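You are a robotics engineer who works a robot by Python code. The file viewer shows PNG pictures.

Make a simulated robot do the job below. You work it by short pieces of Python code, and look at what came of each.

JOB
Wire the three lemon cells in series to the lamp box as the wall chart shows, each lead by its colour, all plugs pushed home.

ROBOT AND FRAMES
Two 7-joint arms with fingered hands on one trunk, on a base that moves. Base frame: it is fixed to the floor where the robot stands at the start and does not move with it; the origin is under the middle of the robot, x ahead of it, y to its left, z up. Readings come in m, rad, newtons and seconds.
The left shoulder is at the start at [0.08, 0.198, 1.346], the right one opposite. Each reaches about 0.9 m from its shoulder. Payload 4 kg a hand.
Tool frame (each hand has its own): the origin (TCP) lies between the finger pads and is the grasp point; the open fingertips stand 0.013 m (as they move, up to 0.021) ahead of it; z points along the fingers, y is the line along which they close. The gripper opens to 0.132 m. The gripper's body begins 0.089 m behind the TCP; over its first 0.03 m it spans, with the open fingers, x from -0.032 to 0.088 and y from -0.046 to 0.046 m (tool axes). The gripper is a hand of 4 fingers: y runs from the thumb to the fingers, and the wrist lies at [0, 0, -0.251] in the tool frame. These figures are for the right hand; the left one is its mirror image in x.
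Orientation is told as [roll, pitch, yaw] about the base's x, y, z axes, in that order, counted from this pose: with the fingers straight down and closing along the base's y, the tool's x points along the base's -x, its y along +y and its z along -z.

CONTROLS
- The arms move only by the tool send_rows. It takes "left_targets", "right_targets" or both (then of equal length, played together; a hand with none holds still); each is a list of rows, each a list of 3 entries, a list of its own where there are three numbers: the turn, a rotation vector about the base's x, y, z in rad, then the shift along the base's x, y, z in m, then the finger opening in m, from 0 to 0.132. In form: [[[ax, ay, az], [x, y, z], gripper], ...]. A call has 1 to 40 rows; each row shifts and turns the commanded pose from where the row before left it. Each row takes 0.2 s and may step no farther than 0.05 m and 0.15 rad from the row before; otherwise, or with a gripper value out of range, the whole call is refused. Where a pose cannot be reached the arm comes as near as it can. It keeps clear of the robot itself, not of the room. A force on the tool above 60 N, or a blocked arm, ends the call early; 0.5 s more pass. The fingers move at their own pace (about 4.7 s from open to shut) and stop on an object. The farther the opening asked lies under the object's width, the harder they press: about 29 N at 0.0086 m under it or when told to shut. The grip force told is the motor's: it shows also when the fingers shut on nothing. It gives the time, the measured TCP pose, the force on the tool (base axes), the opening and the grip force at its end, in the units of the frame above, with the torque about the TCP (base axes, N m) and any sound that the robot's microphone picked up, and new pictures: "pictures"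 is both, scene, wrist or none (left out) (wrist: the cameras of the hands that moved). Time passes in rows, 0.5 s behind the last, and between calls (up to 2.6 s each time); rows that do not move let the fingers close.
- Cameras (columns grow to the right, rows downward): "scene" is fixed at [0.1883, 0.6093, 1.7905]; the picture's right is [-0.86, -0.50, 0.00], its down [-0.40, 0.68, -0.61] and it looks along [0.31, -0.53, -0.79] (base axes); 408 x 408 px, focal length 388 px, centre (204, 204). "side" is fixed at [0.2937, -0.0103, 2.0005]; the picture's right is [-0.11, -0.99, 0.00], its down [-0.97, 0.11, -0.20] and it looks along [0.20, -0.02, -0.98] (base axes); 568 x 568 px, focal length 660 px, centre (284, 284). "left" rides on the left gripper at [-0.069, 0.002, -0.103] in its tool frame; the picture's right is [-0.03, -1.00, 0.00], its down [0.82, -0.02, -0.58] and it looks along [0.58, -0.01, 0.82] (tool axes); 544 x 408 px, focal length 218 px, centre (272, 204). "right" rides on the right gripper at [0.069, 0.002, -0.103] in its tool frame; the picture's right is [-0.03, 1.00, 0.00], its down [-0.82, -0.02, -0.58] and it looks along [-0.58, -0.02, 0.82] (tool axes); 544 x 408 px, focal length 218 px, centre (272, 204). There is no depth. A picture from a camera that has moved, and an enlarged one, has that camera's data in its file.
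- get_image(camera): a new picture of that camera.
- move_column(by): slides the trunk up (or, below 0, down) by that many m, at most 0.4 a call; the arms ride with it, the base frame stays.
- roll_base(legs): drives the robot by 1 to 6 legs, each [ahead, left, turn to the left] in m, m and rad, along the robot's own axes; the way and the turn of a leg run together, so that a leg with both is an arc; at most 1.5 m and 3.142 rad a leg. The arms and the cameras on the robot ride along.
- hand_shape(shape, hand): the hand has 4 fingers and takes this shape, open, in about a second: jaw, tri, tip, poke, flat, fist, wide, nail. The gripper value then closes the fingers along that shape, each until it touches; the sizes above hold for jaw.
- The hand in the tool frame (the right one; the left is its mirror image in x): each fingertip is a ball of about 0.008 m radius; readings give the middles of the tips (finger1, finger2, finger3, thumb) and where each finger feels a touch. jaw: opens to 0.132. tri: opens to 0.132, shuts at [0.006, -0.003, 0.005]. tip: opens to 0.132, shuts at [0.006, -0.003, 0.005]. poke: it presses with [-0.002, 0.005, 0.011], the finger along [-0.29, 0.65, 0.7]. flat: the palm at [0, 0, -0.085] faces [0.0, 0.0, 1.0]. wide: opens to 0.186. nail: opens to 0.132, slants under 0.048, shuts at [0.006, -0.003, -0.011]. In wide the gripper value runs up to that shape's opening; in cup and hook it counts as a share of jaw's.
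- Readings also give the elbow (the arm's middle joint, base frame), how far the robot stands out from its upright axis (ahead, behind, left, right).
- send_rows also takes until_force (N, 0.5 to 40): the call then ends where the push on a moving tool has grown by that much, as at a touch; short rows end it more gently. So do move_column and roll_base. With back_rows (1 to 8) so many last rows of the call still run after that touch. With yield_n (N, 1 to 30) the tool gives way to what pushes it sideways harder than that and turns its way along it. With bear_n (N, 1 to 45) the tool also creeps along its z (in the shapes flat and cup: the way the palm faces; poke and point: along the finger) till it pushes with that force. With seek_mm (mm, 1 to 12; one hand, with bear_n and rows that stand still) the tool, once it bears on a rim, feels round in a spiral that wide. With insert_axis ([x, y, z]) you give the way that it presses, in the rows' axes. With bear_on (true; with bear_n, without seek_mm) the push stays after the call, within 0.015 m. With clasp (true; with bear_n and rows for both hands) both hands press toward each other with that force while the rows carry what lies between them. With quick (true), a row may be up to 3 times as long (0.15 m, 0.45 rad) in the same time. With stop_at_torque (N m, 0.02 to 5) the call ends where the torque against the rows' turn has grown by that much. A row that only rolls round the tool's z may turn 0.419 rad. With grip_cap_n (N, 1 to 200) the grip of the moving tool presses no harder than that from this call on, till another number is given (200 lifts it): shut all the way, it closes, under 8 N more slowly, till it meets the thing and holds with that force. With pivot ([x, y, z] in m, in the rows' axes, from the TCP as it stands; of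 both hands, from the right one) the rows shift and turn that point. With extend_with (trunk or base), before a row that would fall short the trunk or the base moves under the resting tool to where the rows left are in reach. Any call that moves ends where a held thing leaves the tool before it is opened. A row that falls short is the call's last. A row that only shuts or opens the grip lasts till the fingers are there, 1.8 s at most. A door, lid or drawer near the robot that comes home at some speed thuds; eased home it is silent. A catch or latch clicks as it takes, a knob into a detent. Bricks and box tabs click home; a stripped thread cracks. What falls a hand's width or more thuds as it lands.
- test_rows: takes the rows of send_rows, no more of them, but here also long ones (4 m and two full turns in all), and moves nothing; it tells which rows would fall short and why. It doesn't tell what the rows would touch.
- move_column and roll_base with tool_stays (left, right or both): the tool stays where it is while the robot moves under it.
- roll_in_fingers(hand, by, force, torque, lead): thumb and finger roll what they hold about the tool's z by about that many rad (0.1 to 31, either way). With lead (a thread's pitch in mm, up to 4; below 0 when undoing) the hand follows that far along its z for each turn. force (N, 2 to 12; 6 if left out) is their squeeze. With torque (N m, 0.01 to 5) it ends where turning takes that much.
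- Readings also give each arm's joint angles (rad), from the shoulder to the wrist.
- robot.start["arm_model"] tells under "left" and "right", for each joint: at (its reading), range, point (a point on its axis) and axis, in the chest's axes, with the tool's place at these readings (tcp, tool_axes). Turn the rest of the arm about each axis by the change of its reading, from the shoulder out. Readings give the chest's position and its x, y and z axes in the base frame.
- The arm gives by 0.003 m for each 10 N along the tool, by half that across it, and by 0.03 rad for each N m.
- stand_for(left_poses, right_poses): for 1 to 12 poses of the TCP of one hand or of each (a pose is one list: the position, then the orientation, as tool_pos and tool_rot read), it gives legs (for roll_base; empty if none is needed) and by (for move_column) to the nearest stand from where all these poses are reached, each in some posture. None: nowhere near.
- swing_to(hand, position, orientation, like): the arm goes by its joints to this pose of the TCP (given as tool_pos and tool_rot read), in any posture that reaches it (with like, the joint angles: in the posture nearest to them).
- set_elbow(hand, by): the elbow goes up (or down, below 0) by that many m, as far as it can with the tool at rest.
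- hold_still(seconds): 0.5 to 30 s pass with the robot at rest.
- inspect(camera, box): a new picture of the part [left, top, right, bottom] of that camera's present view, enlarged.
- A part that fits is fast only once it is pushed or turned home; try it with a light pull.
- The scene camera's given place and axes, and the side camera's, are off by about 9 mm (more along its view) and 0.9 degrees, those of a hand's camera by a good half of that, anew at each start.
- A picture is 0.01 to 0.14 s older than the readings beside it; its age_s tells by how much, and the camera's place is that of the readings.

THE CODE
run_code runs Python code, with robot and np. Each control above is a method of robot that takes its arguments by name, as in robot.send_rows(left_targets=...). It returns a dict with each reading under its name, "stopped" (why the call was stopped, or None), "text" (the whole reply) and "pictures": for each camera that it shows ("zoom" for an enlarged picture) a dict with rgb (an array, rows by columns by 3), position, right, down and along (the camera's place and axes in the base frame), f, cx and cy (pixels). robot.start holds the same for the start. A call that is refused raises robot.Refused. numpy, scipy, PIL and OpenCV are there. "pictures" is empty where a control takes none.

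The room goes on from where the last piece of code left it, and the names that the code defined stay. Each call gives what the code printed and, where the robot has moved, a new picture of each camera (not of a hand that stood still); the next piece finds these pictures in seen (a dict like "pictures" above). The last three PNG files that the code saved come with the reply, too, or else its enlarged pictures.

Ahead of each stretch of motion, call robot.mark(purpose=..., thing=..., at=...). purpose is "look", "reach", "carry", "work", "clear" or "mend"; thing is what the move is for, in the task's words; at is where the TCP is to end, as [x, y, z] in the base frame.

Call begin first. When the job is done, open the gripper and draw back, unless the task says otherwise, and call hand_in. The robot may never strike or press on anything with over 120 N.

Request:
begin()

```text
The code runs in /workdir/runs/start0.
time_s: 0.0
left_tool_pos: [0.4706, 0.5292, 0.9843]
left_tool_rot: [0.001, 0.0, 0.0]
left_force: [1.0, 0.0, -0.8]
left_torque: [0.0, 0.0, -0.01]
left_opening: 0.132
left_gripper_force: 0.1
left_shape: jaw
left_fingertips: [[-0.0178, 0.0744, 0.0047], [0.0175, 0.0738, 0.0046], [0.0184, -0.0743, 0.0056], [-0.0183, -0.0734, 0.0045]]
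left_joint angles: [0.705, 0.386, 0.606, 1.063, 1.871, 2.834, 2.737]
left_elbow: [0.2488, 0.3419, 1.1296]
right_tool_pos: [0.3543, -0.1578, 0.987]
right_tool_rot: [-0.001, 0.0, 0.0]
right_force: [-0.6, 0.6, 0.4]
right_torque: [0.03, 0.02, 0.0]
right_opening: 0.1319
right_gripper_force: 0.1
right_shape: jaw
right_fingertips: [[0.0187, 0.0744, 0.0054], [-0.0177, 0.0743, 0.0046], [-0.0178, -0.0736, 0.0052], [0.0182, -0.0744, 0.005]]
right_joint angles: [-0.14, -0.96, 1.564, 1.442, 1.902, 2.801, 0.473]
right_elbow: [0.0658, -0.1993, 1.1284]
trunk travel left (down, up): [-0.755, 0.085]
robot x, y, heading: [0.0011, -0.0011, 0.003]
stands out: [0.565, 0.275, 0.613, 0.275]
chest position: [0.002, 0.002, 1.3447]
chest axes: [[1.0, 0.0, -0.0016], [0.0, 1.0, -0.001], [0.0016, 0.001, 1.0]]
at 0 s; pictures: scene, right, left, side
```

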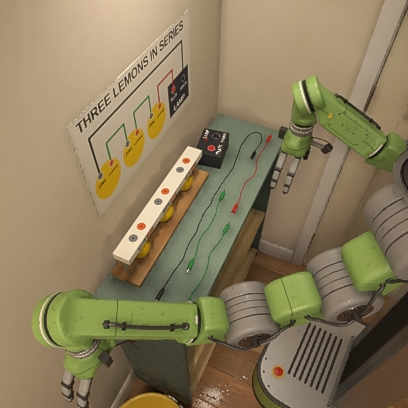

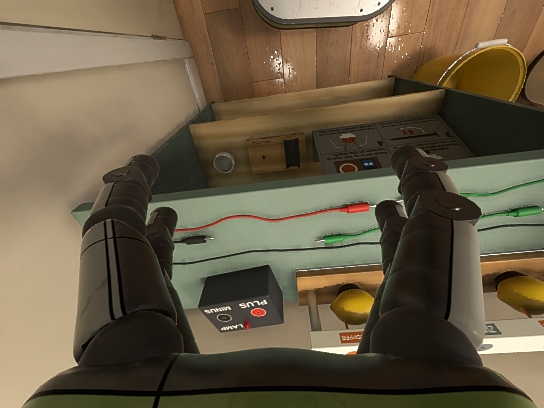

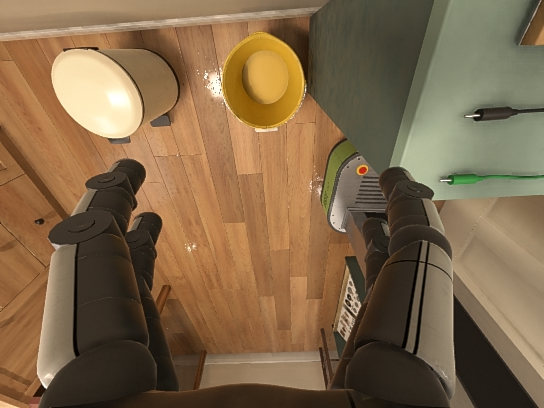

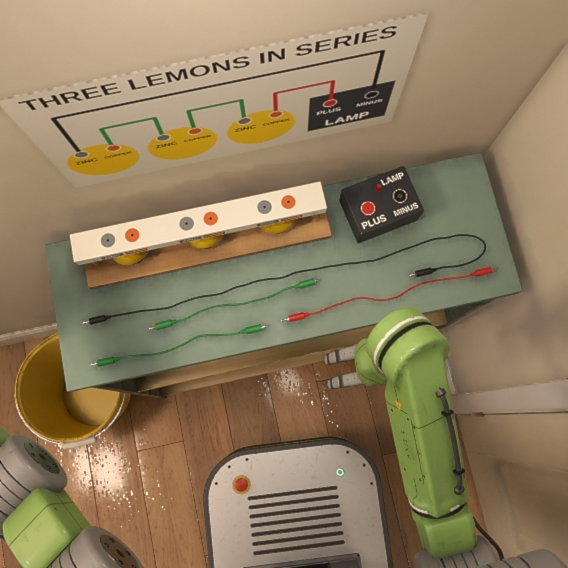

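```python
from PIL import Image
import json
print(robot.start.keys())
for k,v in robot.start['pictures'].items():
    print(k,{a:(b if a!='rgb' else b.shape) for a,b in v.items()})
print(robot.start['arm_model'])
def zoom(cam,box,name):
    r=robot.inspect(camera=cam,box=box)
    p=r['pictures']['zoom']
    Image.fromarray(p['rgb']).save(name+'.png')
    return p
Z={}
Z['chart']=zoom('side',[0,0,430,200],'a')
Z['rail']=zoom('side',[60,170,340,300],'b')
Z['box']=zoom('side',[320,140,530,320],'c')
for k,v in Z.items():
    print(k,{a:(b if a!='rgb' else b.shape) for a,b in v.items()})
```

```text
dict_keys(['stopped', 'text', 'time_s', 'left_tool_pos', 'left_tool_rot', 'left_force', 'left_torque', 'left_opening', 'left_gripper_force', 'left_shape', 'left_fingertips', 'left_joint angles', 'left_elbow', 'right_tool_pos', 'right_tool_rot', 'right_force', 'right_torque', 'right_opening', 'right_gripper_force', 'right_shape', 'right_fingertips', 'right_joint angles', 'right_elbow', 'trunk travel left (down, up)', 'robot x, y, heading', 'stands out', 'chest position', 'chest axes', 'pictures', 'arm_model'])
scene {'position': array([0.1883, 0.6093, 1.7905]), 'right': array([-0.8644, -0.5028,  0.    ]), 'down': array([-0.397 ,  0.6826, -0.6135]), 'along': array([ 0.3085, -0.5304, -0.7897]), 'f': 387.8, 'cx': 204.0, 'cy': 204.0, 'age_s': 0.025, 'rgb': (408, 408, 3)}
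right {'position': array([ 0.2862, -0.1554,  1.0896]), 'right': array([2.580e-02, 9.997e-01, 7.000e-04]), 'down': array([ 0.8163, -0.0215,  0.5773]), 'along': array([ 0.577 , -0.0144, -0.8166]), 'f': 218.2, 'cx': 272.0, 'cy': 204.0, 'age_s': 0.054, 'rgb': (408, 544, 3)}
left {'position': array([0.54  , 0.532 , 1.0887]), 'right': array([ 0.0252, -0.9997,  0.0012]), 'down': array([-0.8162, -0.02  ,  0.5773]), 'along': array([-0.5771, -0.0155, -0.8165]), 'f': 218.2, 'cx': 272.0, 'cy': 204.0, 'age_s': 0.029, 'rgb': (408, 544, 3)}
side {'position': array([ 0.2937, -0.0103,  2.0005]), 'right': array([-0.1112, -0.9938,  0.    ]), 'down': array([-0.9732,  0.1089, -0.2024]), 'along': array([ 0.2012, -0.0225, -0.9793]), 'f': 659.9, 'cx': 284.0, 'cy': 284.0, 'age_s': 0.024, 'rgb': (568, 568, 3)}
{'left': {'at': [0.70476, 0.38589, 0.60598, 1.06343, 1.87117, 2.83459, 2.73668], 'range': [[-1.8675, 1.8675], [-1.15192, 2.16421], [-0.45379, 1.65806], [0.03491, 2.56563], [-2.86234, 2.86234], [-2.86234, 2.86234], [-3.00197, 3.00197]], 'point': [[0.0777, 0.196, 0.1005], [0.0778, 0.1961, 0.0005], [0.1262, 0.2373, -0.155], [0.2484, 0.3412, -0.2164], [0.327, 0.408, -0.2026], [0.4667, 0.5269, -0.1057], [0.4669, 0.527, -0.1757]], 'axis': [[-0.0016, -0.001, 1.0], [0.6479, -0.7617, 0.0003], [0.6479, -0.7617, 0.0003], [0.6479, -0.7617, 0.0003], [-0.6733, -0.5728, -0.4674], [-0.7974, -0.3417, 0.4974], [-0.0029, -0.0016, 1.0]], 'slides': [False, False, False, False, False, False, False], 'tcp': [0.4674, 0.5273, -0.357], 'tool_axes': [[-1.0, 0.0002, -0.0028], [0.0002, 1.0, 0.0016], [0.0029, 0.0016, -1.0]]}, 'right': {'at': [-0.14032, -0.96028, 1.56382, 1.44217, 1.90258, 2.80056, 0.47211], 'range': [[-1.8675, 1.8675], [-1.15192, 2.16421], [-0.45379, 1.65806], [0.03491, 2.56563], [-2.86234, 2.86234], [-2.86234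, 2.86234], [-3.00197, 3.00197]], 'point': [[0.0777, -0.199, 0.1001], [0.0778, -0.1989, 0.0001], [-0.0583, -0.2181, -0.0965], [0.0657, -0.2005, -0.2141], [0.1679, -0.186, -0.2013], [0.3505, -0.1603, -0.1061], [0.3507, -0.1602, -0.1761]], 'axis': [[0.0016, 0.001, -1.0], [0.1398, -0.9902, -0.0008], [0.1398, -0.9902, -0.0008], [0.1398, -0.9902, -0.0008], [0.8799, 0.1238, 0.4588], [0.7725, 0.3943, -0.4978], [0.0024, 0.0013, -1.0]], 'slides': [False, False, False, False, False, False, False], 'tcp': [0.3511, -0.16, -0.3575], 'tool_axes': [[-1.0, 0.0002, -0.0024], [0.0002, 1.0, 0.0013], [0.0024, 0.0013, -1.0]]}}
chart {'position': array([ 0.2937, -0.0103,  2.0005]), 'right': array([-0.1112, -0.9938,  0.    ]), 'down': array([-0.9732,  0.1089, -0.2024]), 'along': array([ 0.2012, -0.0225, -0.9793]), 'f': 871.7, 'cx': 375.1, 'cy': 375.1, 'age_s': 0.024, 'rgb': (568, 568, 3)}
rail {'position': array([ 0.2937, -0.0103,  2.0005]), 'right': array([-0.1112, -0.9938,  0.    ]), 'down': array([-0.9732,  0.1089, -0.2024]), 'along': array([ 0.2012, -0.0225, -0.9793]), 'f': 1338.7, 'cx': 454.4, 'cy': 383.4, 'age_s': 0.024, 'rgb': (568, 568, 3)}
box {'position': array([ 0.2937, -0.0103,  2.0005]), 'right': array([-0.1112, -0.9938,  0.    ]), 'down': array([-0.9732,  0.1089, -0.2024]), 'along': array([ 0.2012, -0.0225, -0.9793]), 'f': 1784.9, 'cx': -97.4, 'cy': 430.1, 'age_s': 0.024, 'rgb': (568, 568, 3)}
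at 0 s; pictures: a.png, b.png, c.png
```

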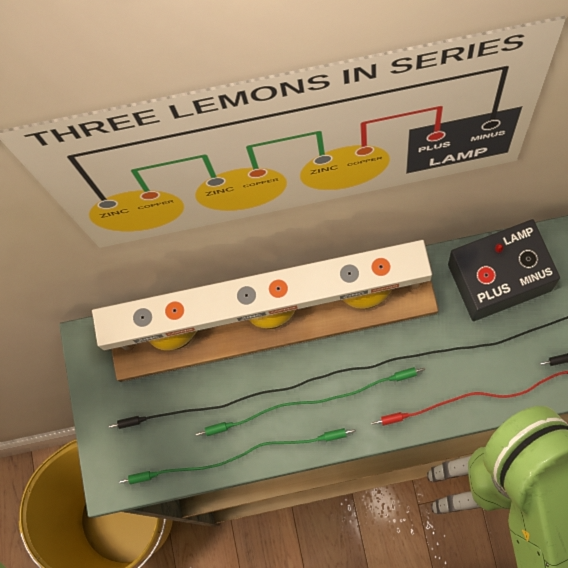

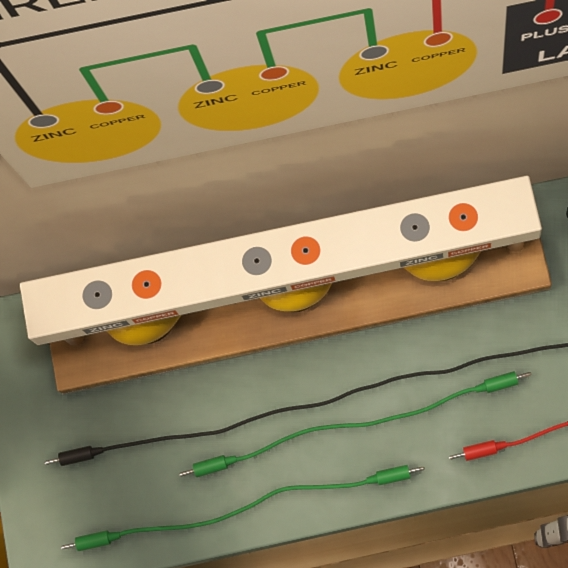

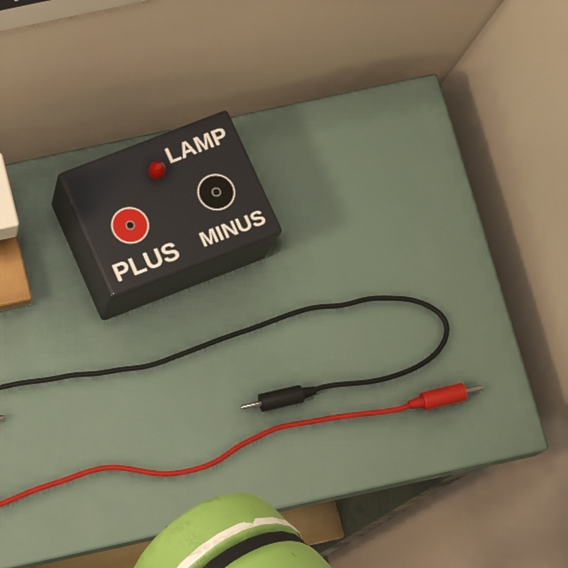

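```python
Z['s1']=zoom('side',[75,280,185,390],'a')
Z['sc1']=zoom('scene',[90,110,300,320],'b')
Z['l1']=zoom('left',[420,80,544,204],'c')
```

```text
at 0 s; pictures: a.png, b.png, c.png
```

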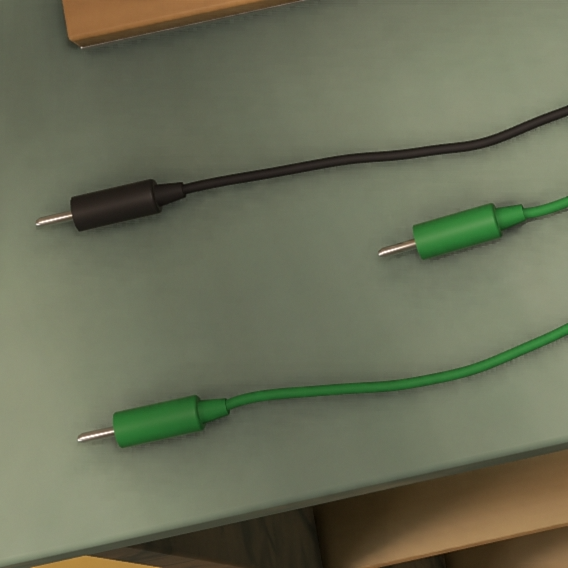

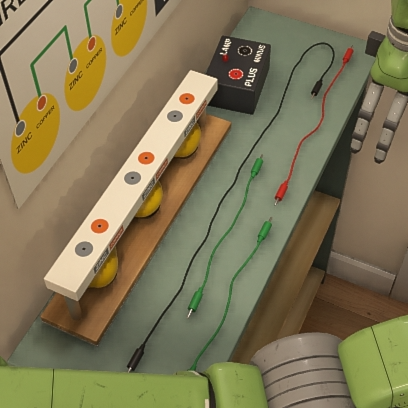

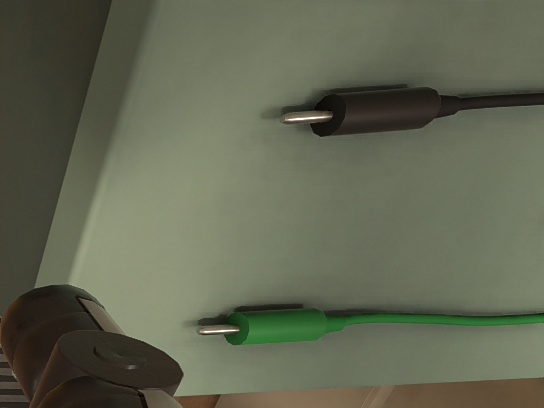

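```python
Z['r1']=zoom('right',[300,170,410,280],'a')
Z['r2']=zoom('right',[165,215,295,345],'b')
Z['r3']=zoom('right',[290,150,544,404],'c')
```

```text
at 0 s; pictures: a.png, b.png, c.png
```

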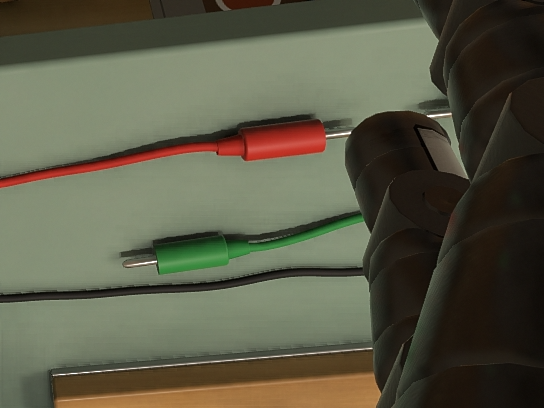

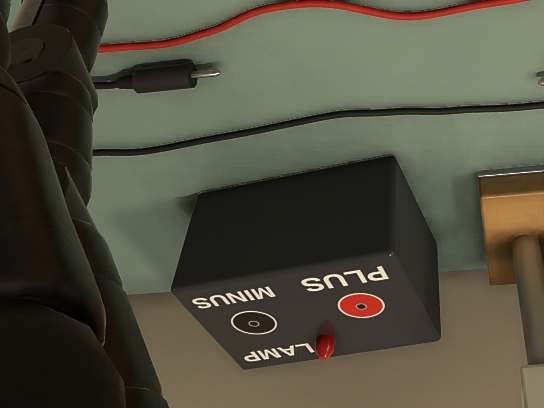

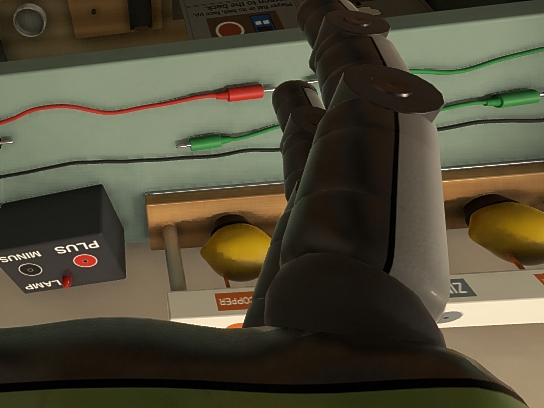

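```python
import cv2, time
from scipy.spatial.transform import Rotation as Rot
from scipy.optimize import least_squares
np.set_printoptions(precision=4,suppress=True,linewidth=160)
def mosaic(cam,region=None,S=6):
    base=robot.get_image(camera=cam)['pictures'][cam]
    H,W=base['rgb'].shape[:2]
    big=cv2.resize(base['rgb'],(W*S,H*S),interpolation=cv2.INTER_CUBIC)
    if region is None: region=[0,0,W,H]
    tw,th=W//S,H//S
    if W!=H: tw,th=(88,66) if S==6 else (W//S,H//S)
    for y in range(region[1],region[3],th-2):
        for x in range(region[0],region[2],tw-2):
            x0=min(x,W-tw);y0=min(y,H-th)
            p=robot.inspect(camera=cam,box=[x0,y0,x0+tw,y0+th])['pictures']['zoom']
            k=base['f']*S/p['f']
            # continuous coords: U = k*(u-cx)+S*cx0
            M=np.array([[k,0,k*(0.5-p['cx'])+S*base['cx']-0.5],[0,k,k*(0.5-p['cy'])+S*base['cy']-0.5]])
            w=cv2.warpAffine(p['rgb'],M,(W*S,H*S),flags=cv2.INTER_LINEAR)
            m=cv2.warpAffine(np.full(p['rgb'].shape[:2],255,np.uint8),M,(W*S,H*S),flags=cv2.INTER_LINEAR)
            big[m==255]=w[m==255]
    out=dict(base);out['rgb']=big;out['f']=base['f']*S;out['cx']=base['cx']*S;out['cy']=base['cy']*S
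    return out
t=time.time()
M0={}
M0['side']=mosaic('side',[40,145,530,400]);print(time.time()-t)
M0['scene']=mosaic('scene',[95,110,290,310]);print(time.time()-t)
M0['right']=mosaic('right',[60,150,544,360]);print(time.time()-t)
M0['left']=mosaic('left',[380,0,544,210]);print(time.time()-t)
def sheet(P,pts,half=100,scale=1.5,cols=4,name='a'):
    tiles=[]
    for lab,(u,v) in pts.items():
        u=int(u);v=int(v)
        im=cv2.copyMakeBorder(P['rgb'],half,half,half,half,cv2.BORDER_CONSTANT)[v:v+2*half,u:u+2*half]
        im=cv2.resize(im,None,fx=scale,fy=scale,interpolation=cv2.INTER_CUBIC).copy()
        cv2.putText(im,f"{lab} {u-half},{v-half}",(3,14),cv2.FONT_HERSHEY_SIMPLEX,0.45,(255,255,0),1)
        tiles.append(im)
    while len(tiles)%cols: tiles.append(np.zeros_like(tiles[0]))
    Image.fromarray(np.vstack([np.hstack(tiles[i:i+cols]) for i in range(0,len(tiles),cols)])).save(name+'.png')
pl={'KL':(97,320),'G1L':(163,326),'G2L':(105,362),'G2R':(254,329),'G1R':(305,284),'RL':(296,317),'KR':(424,273),'RR':(483,272)}
sheet(M0['side'],{k:(6*a,6*b) for k,(a,b) in pl.items()},half=125,scale=1,name='a')
pl2={'KL':(160,294),'G1L':(190,265),'G2R':(226,228),'G1R':(222,195),'RL':(235,209),'KR':(253,155),'RR':(269,138)}
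sheet(M0['scene'],{k:(6*a,6*b) for k,(a,b) in pl2.items()},half=62,scale=2,name='b')
```

```text
13.97185206413269
20.889252424240112
33.647358417510986
38.333492040634155
at 0 s; pictures: a.png, b.png
```

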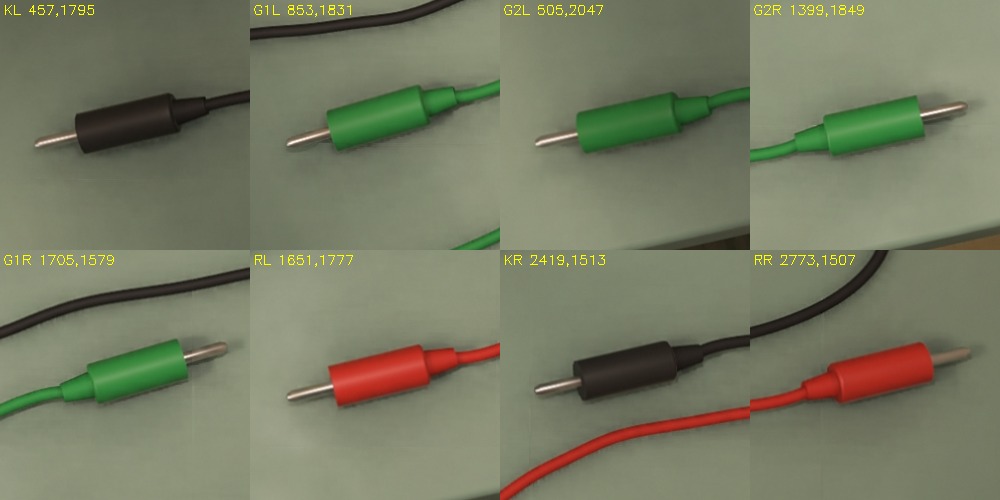

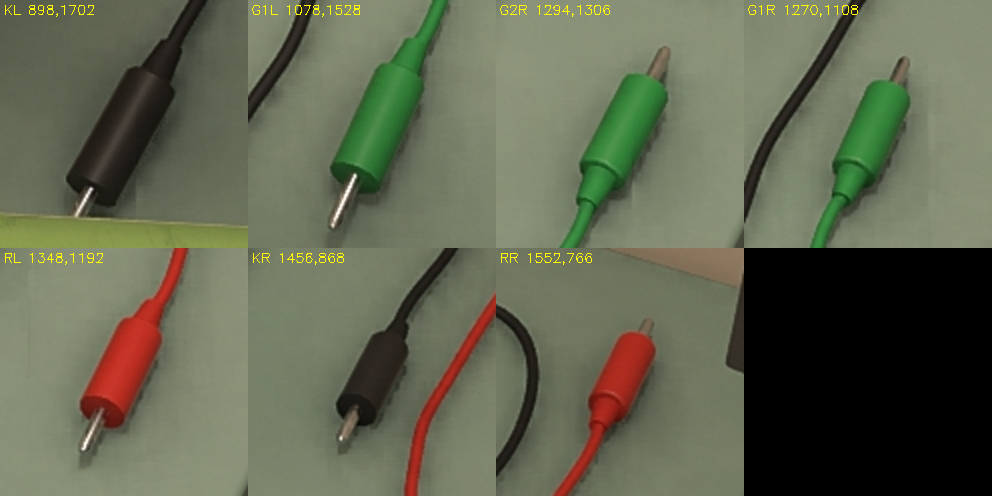

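```python
so={'Z1':(108,240),'C1':(132,235),'Z2':(186.5,223.5),'C2':(210.5,218.5),'Z3':(264.5,207),'C3':(288.5,202),'P':(368,208.5),'M':(400,196)}
sheet(M0['side'],{k:(6*a,6*b) for k,(a,b) in so.items()},half=60,scale=2,name='a')
so2={'Z1':(133,238),'C1':(141.5,226.5),'Z2':(158,201.5),'C2':(165,191.5),'Z3':(180,169.5),'C3':(186,161),'P':(211.5,148),'M':(216,136)}
sheet(M0['scene'],{k:(6*a,6*b) for k,(a,b) in so2.items()},half=40,scale=3,name='b')
sheet(M0['right'],{'RL':(357*6,208*6),'G1R':(336*6,239*6),'KR':(197*6,240*6),'P':(259*6,312*6),'M':(225*6,318*6)},half=150,scale=1,cols=3,name='c1')
sheet(M0['left'],{'KL':(494*6,114*6),'G2L':(464*6,179*6)},half=225,scale=1,cols=2,name='c2')
a=np.array(Image.open('c1.png'));b=np.array(Image.open('c2.png'))
import os;os.remove('c1.png');os.remove('c2.png')
Image.fromarray(np.vstack([a,b])).save('c.png')
```

```text
at 0 s; pictures: a.png, b.png, c.png
```

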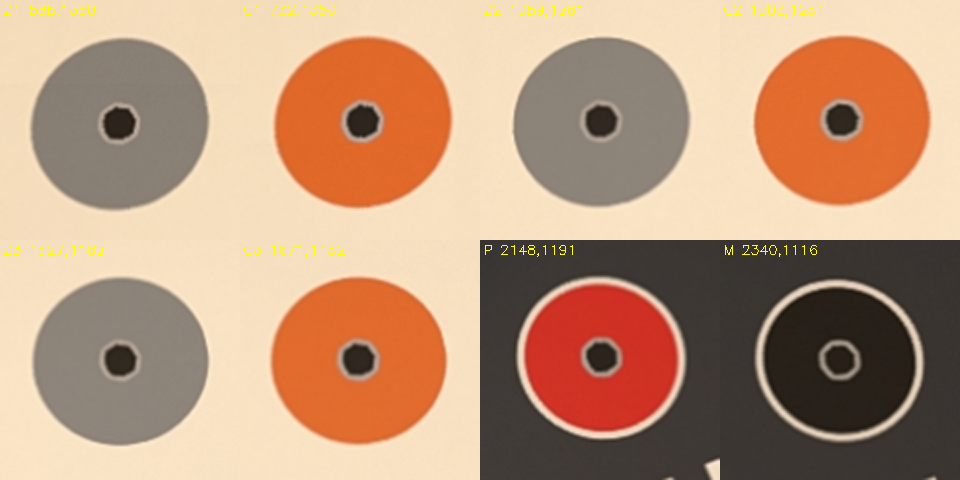

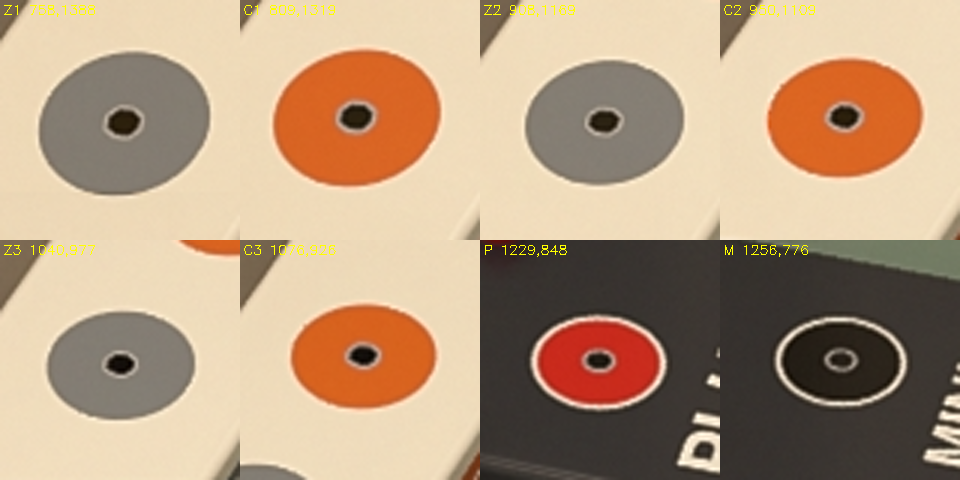

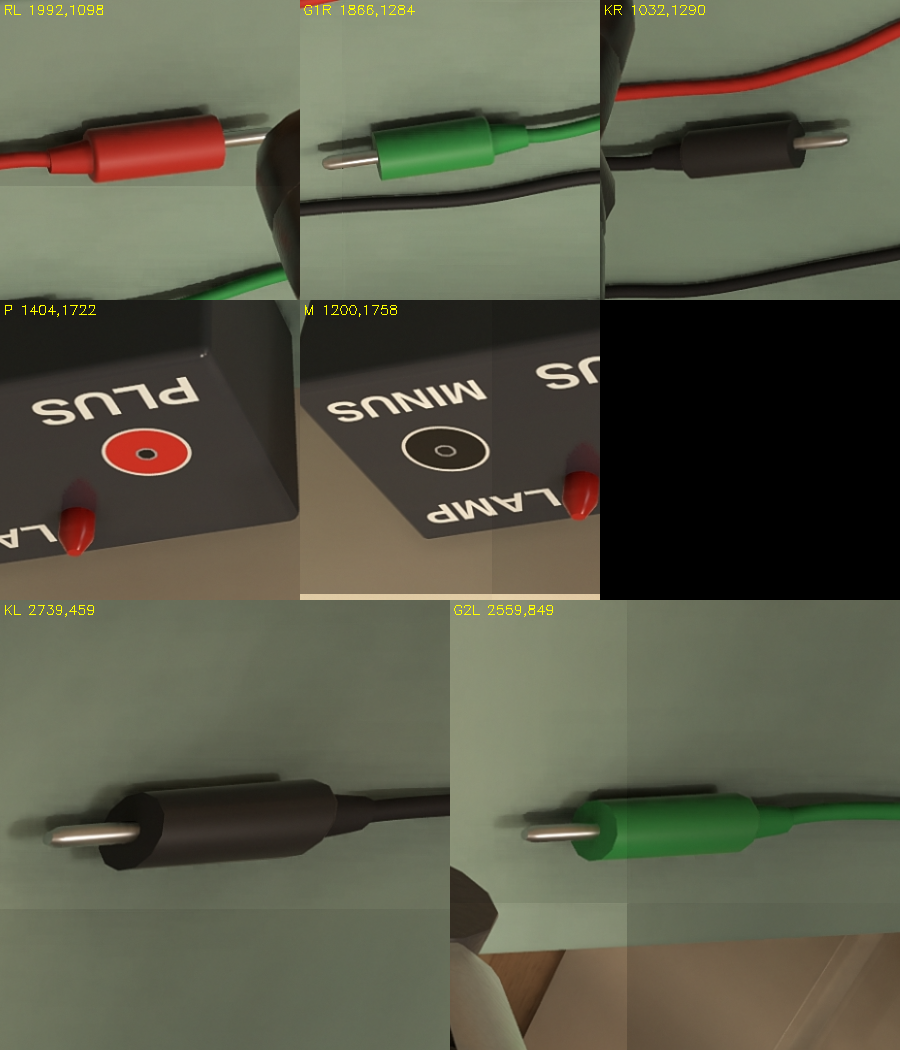

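```python
def camR(P): return np.stack([P['right'],P['down'],P['along']],1)
def slim(P,name): 
    U,_,Vt=np.linalg.svd(camR(P))
    return dict(name=name,pos=np.array(P['position']),R=U@Vt,f=P['f'],cx=P['cx'],cy=P['cy'])
V0={k:slim(v,k) for k,v in M0.items()}
OBS=[]
def add(view,pt,o,uv,s=1,sig=1.5): OBS.append((view,pt,np.array(o)+(np.array(uv)+0.5)/s,sig))
d={'KL':((457,1795),(34,145),(78,134),(206,105)),'G1L':((853,1831),(36,145),(81,131),(205,95)),'G2L':((505,2047),(35,143),(80,133),(209,105)),
'G2R':((1399,1849),(218,105),(171,115),(47,145)),'G1R':((1705,1579),(228,96),(184,108),(62,142)),'RL':((1651,1777),(37,147),(83,136),(205,108)),
'KR':((2419,1513),(34,141),(78,130),(203,101)),'RR':((2773,1507),(221,102),(179,111),(53,140))}
def addp(view,d,s=1,sig=2):
    for k,(o,t,f,e) in d.items():
        for n,uv in zip('tfe',(t,f,e)):
            if uv is not None: add(view,k+'_'+n,o,uv,s,sig)
addp(V0['side'],d)
addp(V0['scene'],{'KL':((898,1702),None,(90,187),(171,42)),'G1L':((1078,1528),(83,230),(107,176),(166,42)),'G2R':((1294,1306),(171,46),None,(92,203)),
'G1R':((1270,1108),(161,56),None,(99,197)),'RL':((1348,1192),(83,206),(102,161),(155,54)),'KR':((1456,868),(92,195),(108,161),(152,76)),'RR':((1552,766),(153,71),None,(103,176))},2,1.5)
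addp(V0['right'],{'RL':((1992,1098),None,(222,141),(49,160)),'G1R':((1866,1284),(22,163),(77,155),(228,135)),'KR':((1032,1290),(249,140),(196,143),(53,160))})
addp(V0['left'],{'KL':((2739,459),(45,238),(131,231),(368,212)),'G2L':((2559,849),(71,234),(144,230),(341,219))},1,3)
add(V0['right'],'P',(1404,1722),(147,154),1,1);add(V0['right'],'M',(1200,1758),(145,151),1,1)
for k,uv in zip(so,[(119,123),(122.5,121),(121,120.5),(121.5,119.5),(120.5,120),(118.5,119.5),(121,117),(119.5,120)]):
    add(V0['side'],k,(int(6*so[k][0])-60,int(6*so[k][1])-60),uv,2,0.7)
for k,uv in zip(so2,[(124,122),(117,117),(124,121),(125,117),(121,124),(123,116),(119,120.5),(121,120)]):
    add(V0['scene'],k,(int(6*so2[k][0])-40,int(6*so2[k][1])-40),uv,3,0.7)
CAMS=['side','scene','right','left'];PLUGS=list(d);SOCK=list(so)
CAL={c:np.zeros(6) for c in CAMS}
def corr(view,cal=None):
    c=(cal or CAL)[view['name']]
    return view['pos']+view['R']@c[:3], view['R']@Rot.from_rotvec(c[3:]).as_matrix()
def proj(view,X,cal=None):
    p,R=corr(view,cal);q=(np.asarray(X)-p)@R
    return np.stack([view['f']*q[...,0]/q[...,2]+view['cx'],view['f']*q[...,1]/q[...,2]+view['cy']],-1)
def ray(view,uv):
    p,R=corr(view);v=R@np.array([(uv[0]-view['cx'])/view['f'],(uv[1]-view['cy'])/view['f'],1]);return p,v/np.linalg.norm(v)
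def onz(view,uv,z):
    p,v=ray(view,uv);return p+v*(z-p[2])/v[2]
def unpack(x):
    cal={c:x[6*i:6*i+6] for i,c in enumerate(CAMS)}
    zp,zr,zb,Lp,Le=x[24:29];pts={};i=29
    for k in PLUGS:
        f=np.array([x[i],x[i+1],zp]);dv=np.array([np.cos(x[i+2]),np.sin(x[i+2]),0]);i+=3
        pts[k+'_f']=f;pts[k+'_t']=f+Lp*dv;pts[k+'_e']=f-Le*dv
    for k in SOCK:
        pts[k]=np.array([x[i],x[i+1],zb if k in 'PM' else zr]);i+=2
    return cal,pts
x0=[0]*24+[0.85,0.95,0.9,0.014,0.04]
g={p:uv for v,p,uv,s in OBS if v['name']=='side'}
for k in PLUGS:
    f=onz(V0['side'],g[k+'_f'],0.85);t=onz(V0['side'],g[k+'_t'],0.85);x0+=[f[0],f[1],np.arctan2(t[1]-f[1],t[0]-f[0])]
for k in SOCK: x0+=list(onz(V0['side'],g[k],0.93)[:2])
EXTRA=[]
def res(x):
    cal,pts=unpack(x);r=[]
    for v,p,uv,s in OBS: r+=list((proj(v,pts[p],cal)-uv)/s)
    for c in CAMS:
        k=1 if c in('side','scene') else 0.55
        r+=list(cal[c]/(k*np.array([.005,.005,.008,.009,.009,.009])))
    for fn in EXTRA: r+=list(fn(x,cal,pts))
    return np.array(r)
def solve(x0):
    global CAL,PTS,XS
    s=least_squares(res,x0,x_scale=0.01);XS=s.x;CAL,PTS=unpack(s.x)
    sd=np.sqrt(np.diag(np.linalg.inv(s.jac.T@s.jac)))
    print('cost',s.cost,len(s.fun),'z',s.x[24:29],sd[24:29])
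    for i,c in enumerate(CAMS): print(c,CAL[c],sd[6*i:6*i+6])
    for i,k in enumerate(PLUGS): print(k,PTS[k+'_f'],round(np.degrees(s.x[31+3*i]),1),sd[29+3*i:31+3*i])
    for i,k in enumerate(SOCK): print(k,PTS[k],sd[53+2*i:55+2*i])
    return s
s=solve(np.array(x0,float))
zt=XS[24]-0.006
for n,uv in {'FL':(67,390),'FR':(522,291),'BR':(482,153),'BL':(46,244)}.items(): print(n,onz(V0['side'],6*np.array(uv),zt))
for n,uv in {'rail1':(70,234),'rail2':(76,262),'rail3':(321,182),'rail4':(326,208)}.items(): print(n,onz(V0['side'],6*np.array(uv),XS[25]))
```

```text
cost 17.18555883713497 170 z [0.8558 0.9664 0.9088 0.0136 0.0376] [0.003  0.0029 0.003  0.0002 0.0003]
side [-0.0015 -0.0001  0.0011 -0.0063 -0.0064  0.0036] [0.0035 0.004  0.0045 0.0039 0.003  0.0035]
scene [-0.0002  0.0054 -0.0105 -0.0011 -0.0016 -0.0125] [0.0036 0.0029 0.0043 0.0024 0.0033 0.0037]
right [ 0.0007 -0.0004 -0.0052 -0.002   0.0005  0.0022] [0.0024 0.0023 0.0026 0.004  0.0041 0.0029]
left [ 0.0031 -0.0026 -0.0008 -0.0009  0.0015 -0.0049] [0.0024 0.0024 0.0028 0.0044 0.0043 0.0044]
KL [0.4949 0.319  0.8558] 96.7 [0.0025 0.0022]
G1L [0.4718 0.2045 0.8558] 100.3 [0.0024 0.0021]
G2L [0.4203 0.3092 0.8558] 96.0 [0.0024 0.0021]
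G2R [0.45   0.0201 0.8558] -83.3 [0.0024 0.0022]
G1R [ 0.521  -0.0819  0.8558] -80.5 [0.0025 0.0024]
RL [ 0.4594 -0.0283  0.8558] 96.9 [0.0024 0.0023]
KR [ 0.5135 -0.2617  0.8558] 96.7 [0.0028 0.003 ]
RR [ 0.5056 -0.3953  0.8558] -83.3 [0.003  0.0036]
Z1 [0.6049 0.2501 0.9664] [0.0024 0.0021]
C1 [0.609  0.2104 0.9664] [0.0024 0.0021]
Z2 [0.6183 0.121  0.9664] [0.0024 0.0021]
C2 [0.6223 0.0813 0.9664] [0.0024 0.0021]
Z3 [ 0.6315 -0.0082  0.9664] [0.0025 0.0023]
C3 [ 0.6356 -0.0478  0.9664] [0.0026 0.0024]
P [ 0.6274 -0.1852  0.9088] [0.0028 0.0028]
M [ 0.643  -0.2429  0.9088] [0.0029 0.003 ]
FL [0.3813 0.3661 0.8498]
FR [ 0.4628 -0.4436  0.8498]
BR [ 0.7267 -0.4181  0.8498]
BL [0.646  0.391  0.8498]
rail1 [0.6226 0.3109 0.9664]
rail2 [0.5748 0.3036 0.9664]
rail3 [ 0.6636 -0.1051  0.9664]
rail4 [ 0.6183 -0.1077  0.9664]
at 0 s; pictures: none, as the robot has not moved
```

```python
AM=robot.start['arm_model']
R0=np.diag([-1.,1,-1])
def rpy2R(r): return Rot.from_euler('xyz',r).as_matrix()@R0
def R2rpy(R): return Rot.from_matrix(R@R0.T).as_euler('xyz')
ST=dict(robot.start)
def fk(h,q,chest=None):
    m=AM[h];R=np.eye(3);t=np.zeros(3);pts=[]
    for i in range(7):
        p=np.array(m['point'][i]);a=np.array(m['axis'][i]);a/=np.linalg.norm(a)
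        pts.append(R@p+t)
        Ri=Rot.from_rotvec(a*(q[i]-m['at'][i])).as_matrix()
        t=R@(p-Ri@p)+t;R=R@Ri
    C=np.array(ST['chest axes']).T;c=np.array(ST['chest position']) if chest is None else chest
    return C@(R@np.array(m['tcp'])+t)+c, C@R@np.array(m['tool_axes']).T, np.array(pts)@C.T+c
for h in('left','right'): print(fk(h,ST[h+'_joint angles']))
def Rtool(h,z,cam):
    z=np.array(z,float);z/=np.linalg.norm(z);x=np.array(cam,float)*(1 if h=='right' else -1);x-=z*(x@z);x/=np.linalg.norm(x)
    return np.stack([x,np.cross(z,x),z],1)
def longrows(h,poses,g=0.03):
    p=np.array(ST[h+'_tool_pos']);R=rpy2R(ST[h+'_tool_rot']);rows=[]
    for P,Q in poses:
        rows.append([Rot.from_matrix(Q@R.T).as_rotvec().tolist(),(np.array(P)-p).tolist(),g]);p=np.array(P);R=Q
    return rows
def hz(deg): return np.array([np.cos(np.radians(deg)),np.sin(np.radians(deg)),0])
UP=np.array([0,0,1.])
r=robot.test_rows(right_targets=longrows('right',[([0.515,-0.046,0.865],Rtool('right',-UP,hz(99.5))),([0.515,-0.046,0.92],Rtool('right',-UP,hz(99.5))),([0.63,-0.008,1.03],Rtool('right',hz(30),UP))]))
print(r['text'])
r=robot.test_rows(left_targets=longrows('left',[([0.478,0.17,0.865],Rtool('left',-UP,hz(-80))),([0.478,0.17,0.92],Rtool('left',-UP,hz(-80))),([0.62,0.081,1.03],Rtool('left',hz(-20),UP))]))
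print(r['text'])
p=zoom('scene',[170,0,408,238],'a');p=zoom('side',[368,40,568,440],'b')
Image.fromarray(cv2.resize(robot.start['pictures']['scene']['rgb'],None,fx=2.5,fy=2.5,interpolation=cv2.INTER_CUBIC)).save('c.png')
```

```text
(array([0.4687, 0.5292, 0.9864]), array([[-1.    , -0.0001,  0.0008],
       [-0.0001,  1.    ,  0.001 ],
       [-0.0007,  0.001 , -1.    ]]), array([[0.0799, 0.1981, 1.4449],
       [0.0798, 0.1981, 1.3449],
       [0.128 , 0.2392, 1.1893],
       [0.25  , 0.343 , 1.1276],
       [0.3286, 0.4099, 1.1412],
       [0.4685, 0.5289, 1.2377],
       [0.4685, 0.529 , 1.1677]]))
(array([ 0.3526, -0.1585,  0.9869]), array([[-1.    ,  0.0019,  0.001 ],
       [ 0.0019,  1.    ,  0.0002],
       [-0.001 ,  0.0002, -1.    ]]), array([[ 0.0799, -0.1969,  1.4449],
       [ 0.0798, -0.1969,  1.3449],
       [-0.0564, -0.2161,  1.2485],
       [ 0.0674, -0.1987,  1.1307],
       [ 0.1697, -0.1842,  1.1434],
       [ 0.3524, -0.1585,  1.2383],
       [ 0.3525, -0.1585,  1.1683]]))
right hand would fall short: row 3 (row 3: joint 5 at its end (1 is at the shoulder); short by 0.102 m and 1.204 rad; another posture of the arm reaches the last pose; with extend_with the robot looks for a place from which the rows are in reach)
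right fingertips at the last pose, as now bent (base frame): [[0.67, -0.071, 1.049], [0.67, -0.071, 1.013], [0.596, 0.057, 1.013], [0.596, 0.057, 1.049]]
left hand would fall short: row 3 (row 3: joint 5, 7 at its end (1 is at the shoulder); short by 0.121 m and 1.1 rad; another posture of the arm reaches the last pose; with extend_with the robot looks for a place from which the rows are in reach)
left fingertips at the last pose, as now bent (base frame): [[0.649, 0.148, 1.051], [0.649, 0.148, 1.015], [0.598, 0.009, 1.015], [0.598, 0.009, 1.051]]
at 0 s; pictures: scene, side, a.png, b.png, c.png
```

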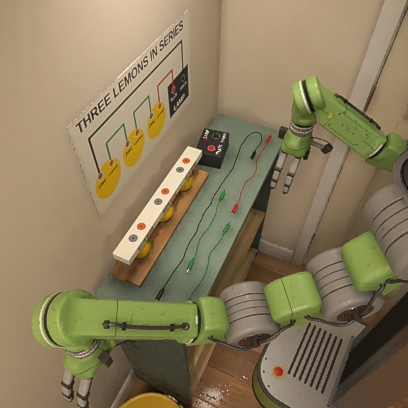

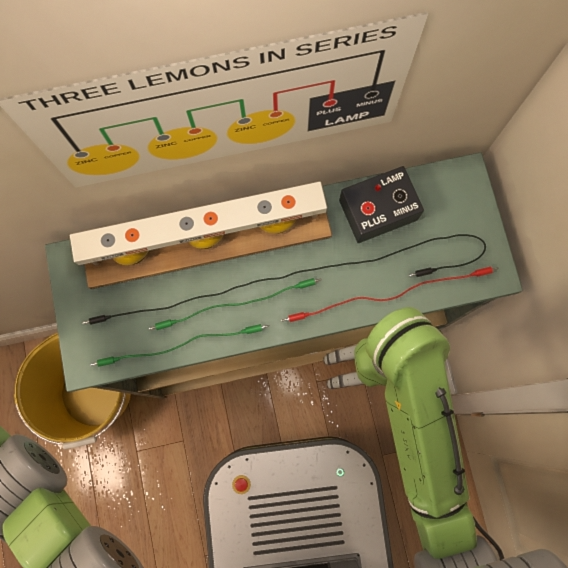

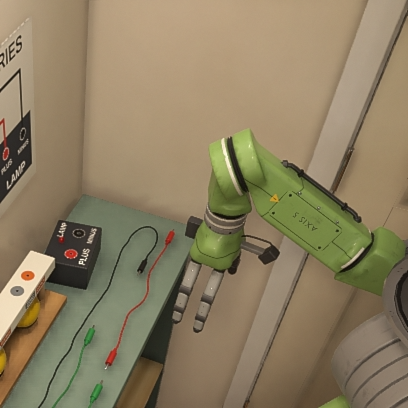

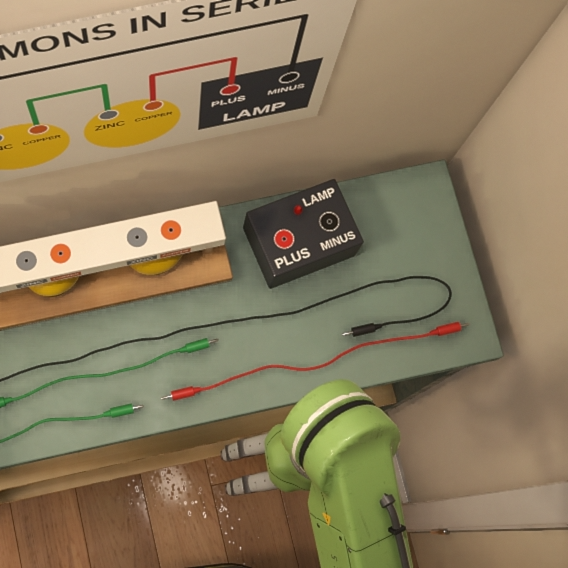

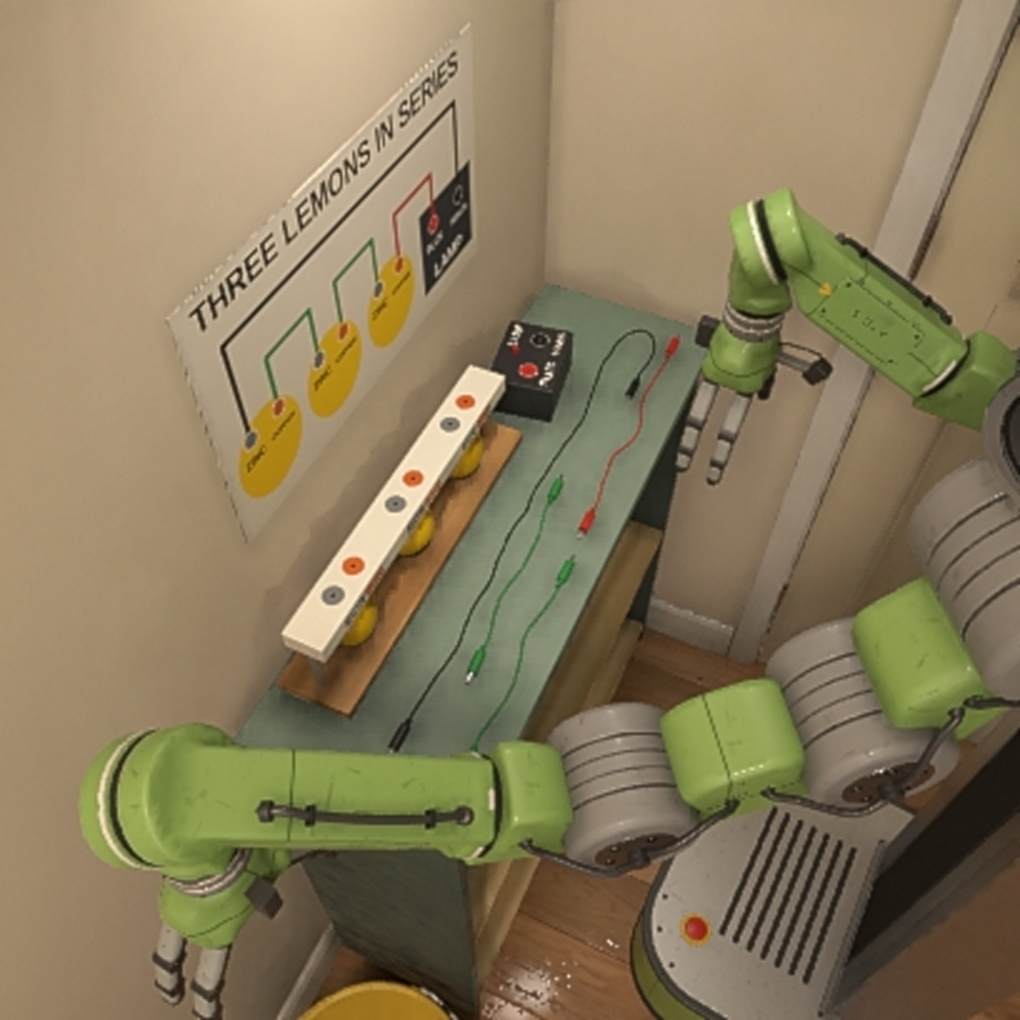

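```python
def wrap(a): return (a+np.pi)%(2*np.pi)-np.pi
def rv(a,t): return Rot.from_rotvec(np.array(a)/np.linalg.norm(a)*t).as_matrix()
def ang(a,u,v):
    u=u-a*(a@u);v=v-a*(a@v);return np.arctan2(a@np.cross(u,v),u@v)
def ik(h,P,R,phi,dz=0,br=1):
    m=AM[h];pt=np.array(m['point']);ax=np.array(m['axis']);ax/=np.linalg.norm(ax,axis=1)[:,None];q0=np.array(m['at'])
    c=np.array(ST['chest position'])+[0,0,dz]
    W=np.array(P)-0.2513*R[:,2]-c;S=pt[1]
    az0=np.arctan2(*(pt[5]-S)[[1,0]]);az=np.arctan2(*(W-S)[[1,0]])
    q=np.zeros(7);q[0]=q0[0]+(az-az0)*np.sign(ax[0][2])
    u0=np.array([np.cos(az0),np.sin(az0),0]);pl=lambda v:np.array([v@u0,v[2]])
    l=[pl(pt[2]-pt[1]),pl(pt[3]-pt[2]),pl(pt[5]-pt[3])];L=[np.linalg.norm(v) for v in l];A=[np.arctan2(v[1],v[0]) for v in l]
    phi0=np.arcsin(ax[4][2]);a3=A[2]+phi-phi0
    E=np.array([np.linalg.norm((W-S)[:2]),(W-S)[2]])-L[2]*np.array([np.cos(a3),np.sin(a3)])
    cs=(E@E-L[0]**2-L[1]**2)/(2*L[0]*L[1])
    if abs(cs)>1: return None
    b=np.arccos(cs);a1=np.arctan2(E[1],E[0])-np.arctan2(L[1]*np.sin(b),L[0]+L[1]*np.cos(b))
    d1=wrap(a1-A[0]);d2=wrap(a1+b-A[1])-d1;d3=phi-phi0-d1-d2
    q[1:4]=q0[1:4]+[d1,d2,d3]
    R4=rv(ax[0],q[0]-q0[0])@rv(ax[1],phi-phi0)
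    Rw=R4.T@R@np.array(m['tool_axes'])
    t=Rw@ax[6]
    k0=(ax[4]@ax[5])*(ax[6]@ax[5]);c6=((ax[4]@t)-k0)/((ax[4]@ax[6]-k0)/np.cos(q0[5]))
    if abs(c6)>1: return None
    q[5]=br*np.arccos(c6);R6=rv(ax[5],q[5]-q0[5])
    d5=ang(ax[4],R6@ax[6],t);q[4]=wrap(q0[4]+d5)
    R7=(rv(ax[4],d5)@R6).T@Rw;v=np.array([1.,0,0]);q[6]=wrap(q0[6]+ang(ax[6],v,R7@v))
    return q
def marg(h,q):
    r=np.array(AM[h]['range']);return np.minimum(q-r[:,0],r[:,1]-q)
print(ik('right',ST['right_tool_pos'],R0,0.476),ik('left',ST['left_tool_pos'],R0,0.486))
def orient(h,p,n,a,camside):
    a=np.radians(a);z=n*np.cos(a)+p*np.sin(a);e=p*np.cos(a)-n*np.sin(a)
    return Rtool(h,z,e*camside)
def show(h,P,R,lab,dzs=(0,)):
    for dz in dzs:
      for phi in(-30,-15,0,15,30,45):
        q=ik(h,P,R,np.radians(phi),dz)
        if q is not None and marg(h,q)[:4].min()>0: print(lab,'dz',dz,'phi',phi,q.round(2),'OK' if marg(h,q).min()>0.03 else '--')
for cs in(1,-1):
  for h,k,s_ in(('right','G1R','Z3'),('left','G1L','C2')):
    p=PTS[k+'_t']-PTS[k+'_f'];p/=np.linalg.norm(p)
    for a in(10,):
        print('==',h,'cam',cs,'a',a)
        show(h,PTS[k+'_f']-0.03*p,orient(h,p,-UP,a,cs),'pick',(0,-0.1))
        for yaw in(-20,5,30):
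            show(h,PTS[s_]+0.03*UP,orient(h,-UP,hz(yaw),a,cs),f'ins{yaw}',(-0.1,))
```

```text
[-0.1412 -0.9519  1.5636  1.4333  1.8951  2.8075  0.4659] None
== right cam 1 a 10
pick dz 0 phi 0 [-0.41 -0.03  1.17  0.43  2.33  1.97 -0.4 ] OK
pick dz 0 phi 15 [-0.41  0.27  0.28  1.28  2.06  2.39 -0.7 ] OK
pick dz -0.1 phi 15 [-0.41 -0.04  1.29  0.58  2.06  2.39 -0.7 ] OK
ins-20 dz -0.1 phi 0 [-0.71 -0.34  1.64  0.27  1.42  1.25  2.7 ] --
ins-20 dz -0.1 phi 15 [-0.71 -0.2   1.05  0.99  1.52  1.34  2.38] OK
ins5 dz -0.1 phi 15 [-0.5  -0.57  1.25  1.15  2.18  0.69  2.15] OK
ins5 dz -0.1 phi 30 [-0.5  -0.01  0.2   1.9   2.31  0.94  1.83] OK
ins30 dz -0.1 phi 15 [-0.19 -0.59  1.26  1.16 -2.64  0.64  0.75] OK
ins30 dz -0.1 phi 30 [-0.19 -0.04  0.22  1.91 -2.9   0.9   0.91] --
== left cam 1 a 10
pick dz -0.1 phi -30 [-0.16 -0.2   1.09  1.13  1.61  2.91 -1.09] --
ins-20 dz -0.1 phi -30 [-0.1  -0.39  0.69  1.72 -2.95  0.78  1.01] --
ins5 dz -0.1 phi -30 [-0.44 -0.33  0.67  1.68  2.14  0.94  2.  ] OK
ins30 dz -0.1 phi -30 [-0.63  0.08  0.35  1.59  1.47  1.53  2.16] OK
== right cam -1 a 10
pick dz 0 phi 0 [-0.41 -0.03  1.17  0.43  2.33  1.97  2.74] OK
pick dz 0 phi 15 [-0.41  0.27  0.28  1.28  2.06  2.39  2.44] OK
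pick dz -0.1 phi 15 [-0.41 -0.04  1.29  0.58  2.06  2.39  2.44] OK
ins-20 dz -0.1 phi 0 [-0.71 -0.34  1.64  0.27  1.42  1.25 -0.45] --
ins-20 dz -0.1 phi 15 [-0.71 -0.2   1.05  0.99  1.52  1.34 -0.76] OK
ins5 dz -0.1 phi 15 [-0.5  -0.57  1.25  1.15  2.18  0.69 -0.99] OK
ins5 dz -0.1 phi 30 [-0.5  -0.01  0.2   1.9   2.31  0.94 -1.31] OK
ins30 dz -0.1 phi 15 [-0.19 -0.59  1.26  1.16 -2.64  0.64 -2.39] OK
ins30 dz -0.1 phi 30 [-0.19 -0.04  0.22  1.91 -2.9   0.9  -2.23] --
== left cam -1 a 10
pick dz -0.1 phi -30 [-0.16 -0.2   1.09  1.13  1.61  2.91  2.05] --
ins-20 dz -0.1 phi -30 [-0.1  -0.39  0.69  1.72 -2.95  0.78 -2.13] --
ins5 dz -0.1 phi -30 [-0.44 -0.33  0.67  1.68  2.14  0.94 -1.14] OK
ins30 dz -0.1 phi -30 [-0.63  0.08  0.35  1.59  1.47  1.53 -0.98] OK
at 0 s; pictures: none, as the robot has not moved
```

```python
import inspect as _i
_ik=ik
def ik(h,P,R,phi,dz=0,br=1):
    if h=='left':
        a=np.array(AM[h]['axis'][4]);p0=np.arcsin(a[2]/np.linalg.norm(a));phi=phi+2*p0
    return _ik(h,P,R,phi,dz,br)
print(ik('left',ST['left_tool_pos'],R0,0.486))
robot.mark(purpose='reach',thing='green lead plug',at=[0.448,0.04,0.865])
r=robot.hand_shape(shape='nail',hand='right');ST.update(r);print(r['text'])
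p=zoom('scene',[255,115,345,205],'a');p=zoom('side',[300,310,410,420],'b')
```

```text
[0.7028 0.4086 0.5534 1.093  1.8601 2.8457 2.7281]
time_s: 0.9
left_tool_pos: [0.4708, 0.5297, 0.9841]
left_tool_rot: [-0.001, 0.002, 0.0]
left_force: [-0.5, -0.5, -0.6]
left_torque: [0.02, -0.03, -0.01]
left_opening: 0.132
left_gripper_force: 0.1
left_shape: jaw
left_fingertips: [[-0.0178, 0.0744, 0.0047], [0.0175, 0.0738, 0.0046], [0.0184, -0.0743, 0.0056], [-0.0183, -0.0734, 0.0045]]
left_joint angles: [0.705, 0.391, 0.602, 1.061, 1.873, 2.833, 2.738]
left_elbow: [0.2521, 0.3428, 1.1273]
right_tool_pos: [0.3543, -0.158, 0.9874]
right_tool_rot: [-0.003, 0.002, 0.0]
right_force: [-0.3, 0.1, 0.8]
right_torque: [0.01, 0.0, -0.01]
right_opening: 0.1319
right_gripper_force: 0.1
right_shape: nail
right_fingertips: [[0.0187, 0.0744, 0.0054], [-0.0177, 0.0743, 0.0046], [-0.0178, -0.0736, 0.0052], [0.0182, -0.0744, 0.005]]
right_joint angles: [-0.14, -0.962, 1.567, 1.438, 1.901, 2.801, 0.469]
right_elbow: [0.07, -0.1994, 1.1324]
trunk travel left (down, up): [-0.755, 0.085]
robot x, y, heading: [0.0011, -0.0011, 0.003]
stands out: [0.566, 0.275, 0.613, 0.275]
chest position: [0.0019, 0.002, 1.3447]
chest axes: [[1.0, 0.0, -0.0016], [0.0, 1.0, -0.001], [0.0016, 0.001, 1.0]]
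at 1 s; pictures: scene, side, a.png, b.png
```

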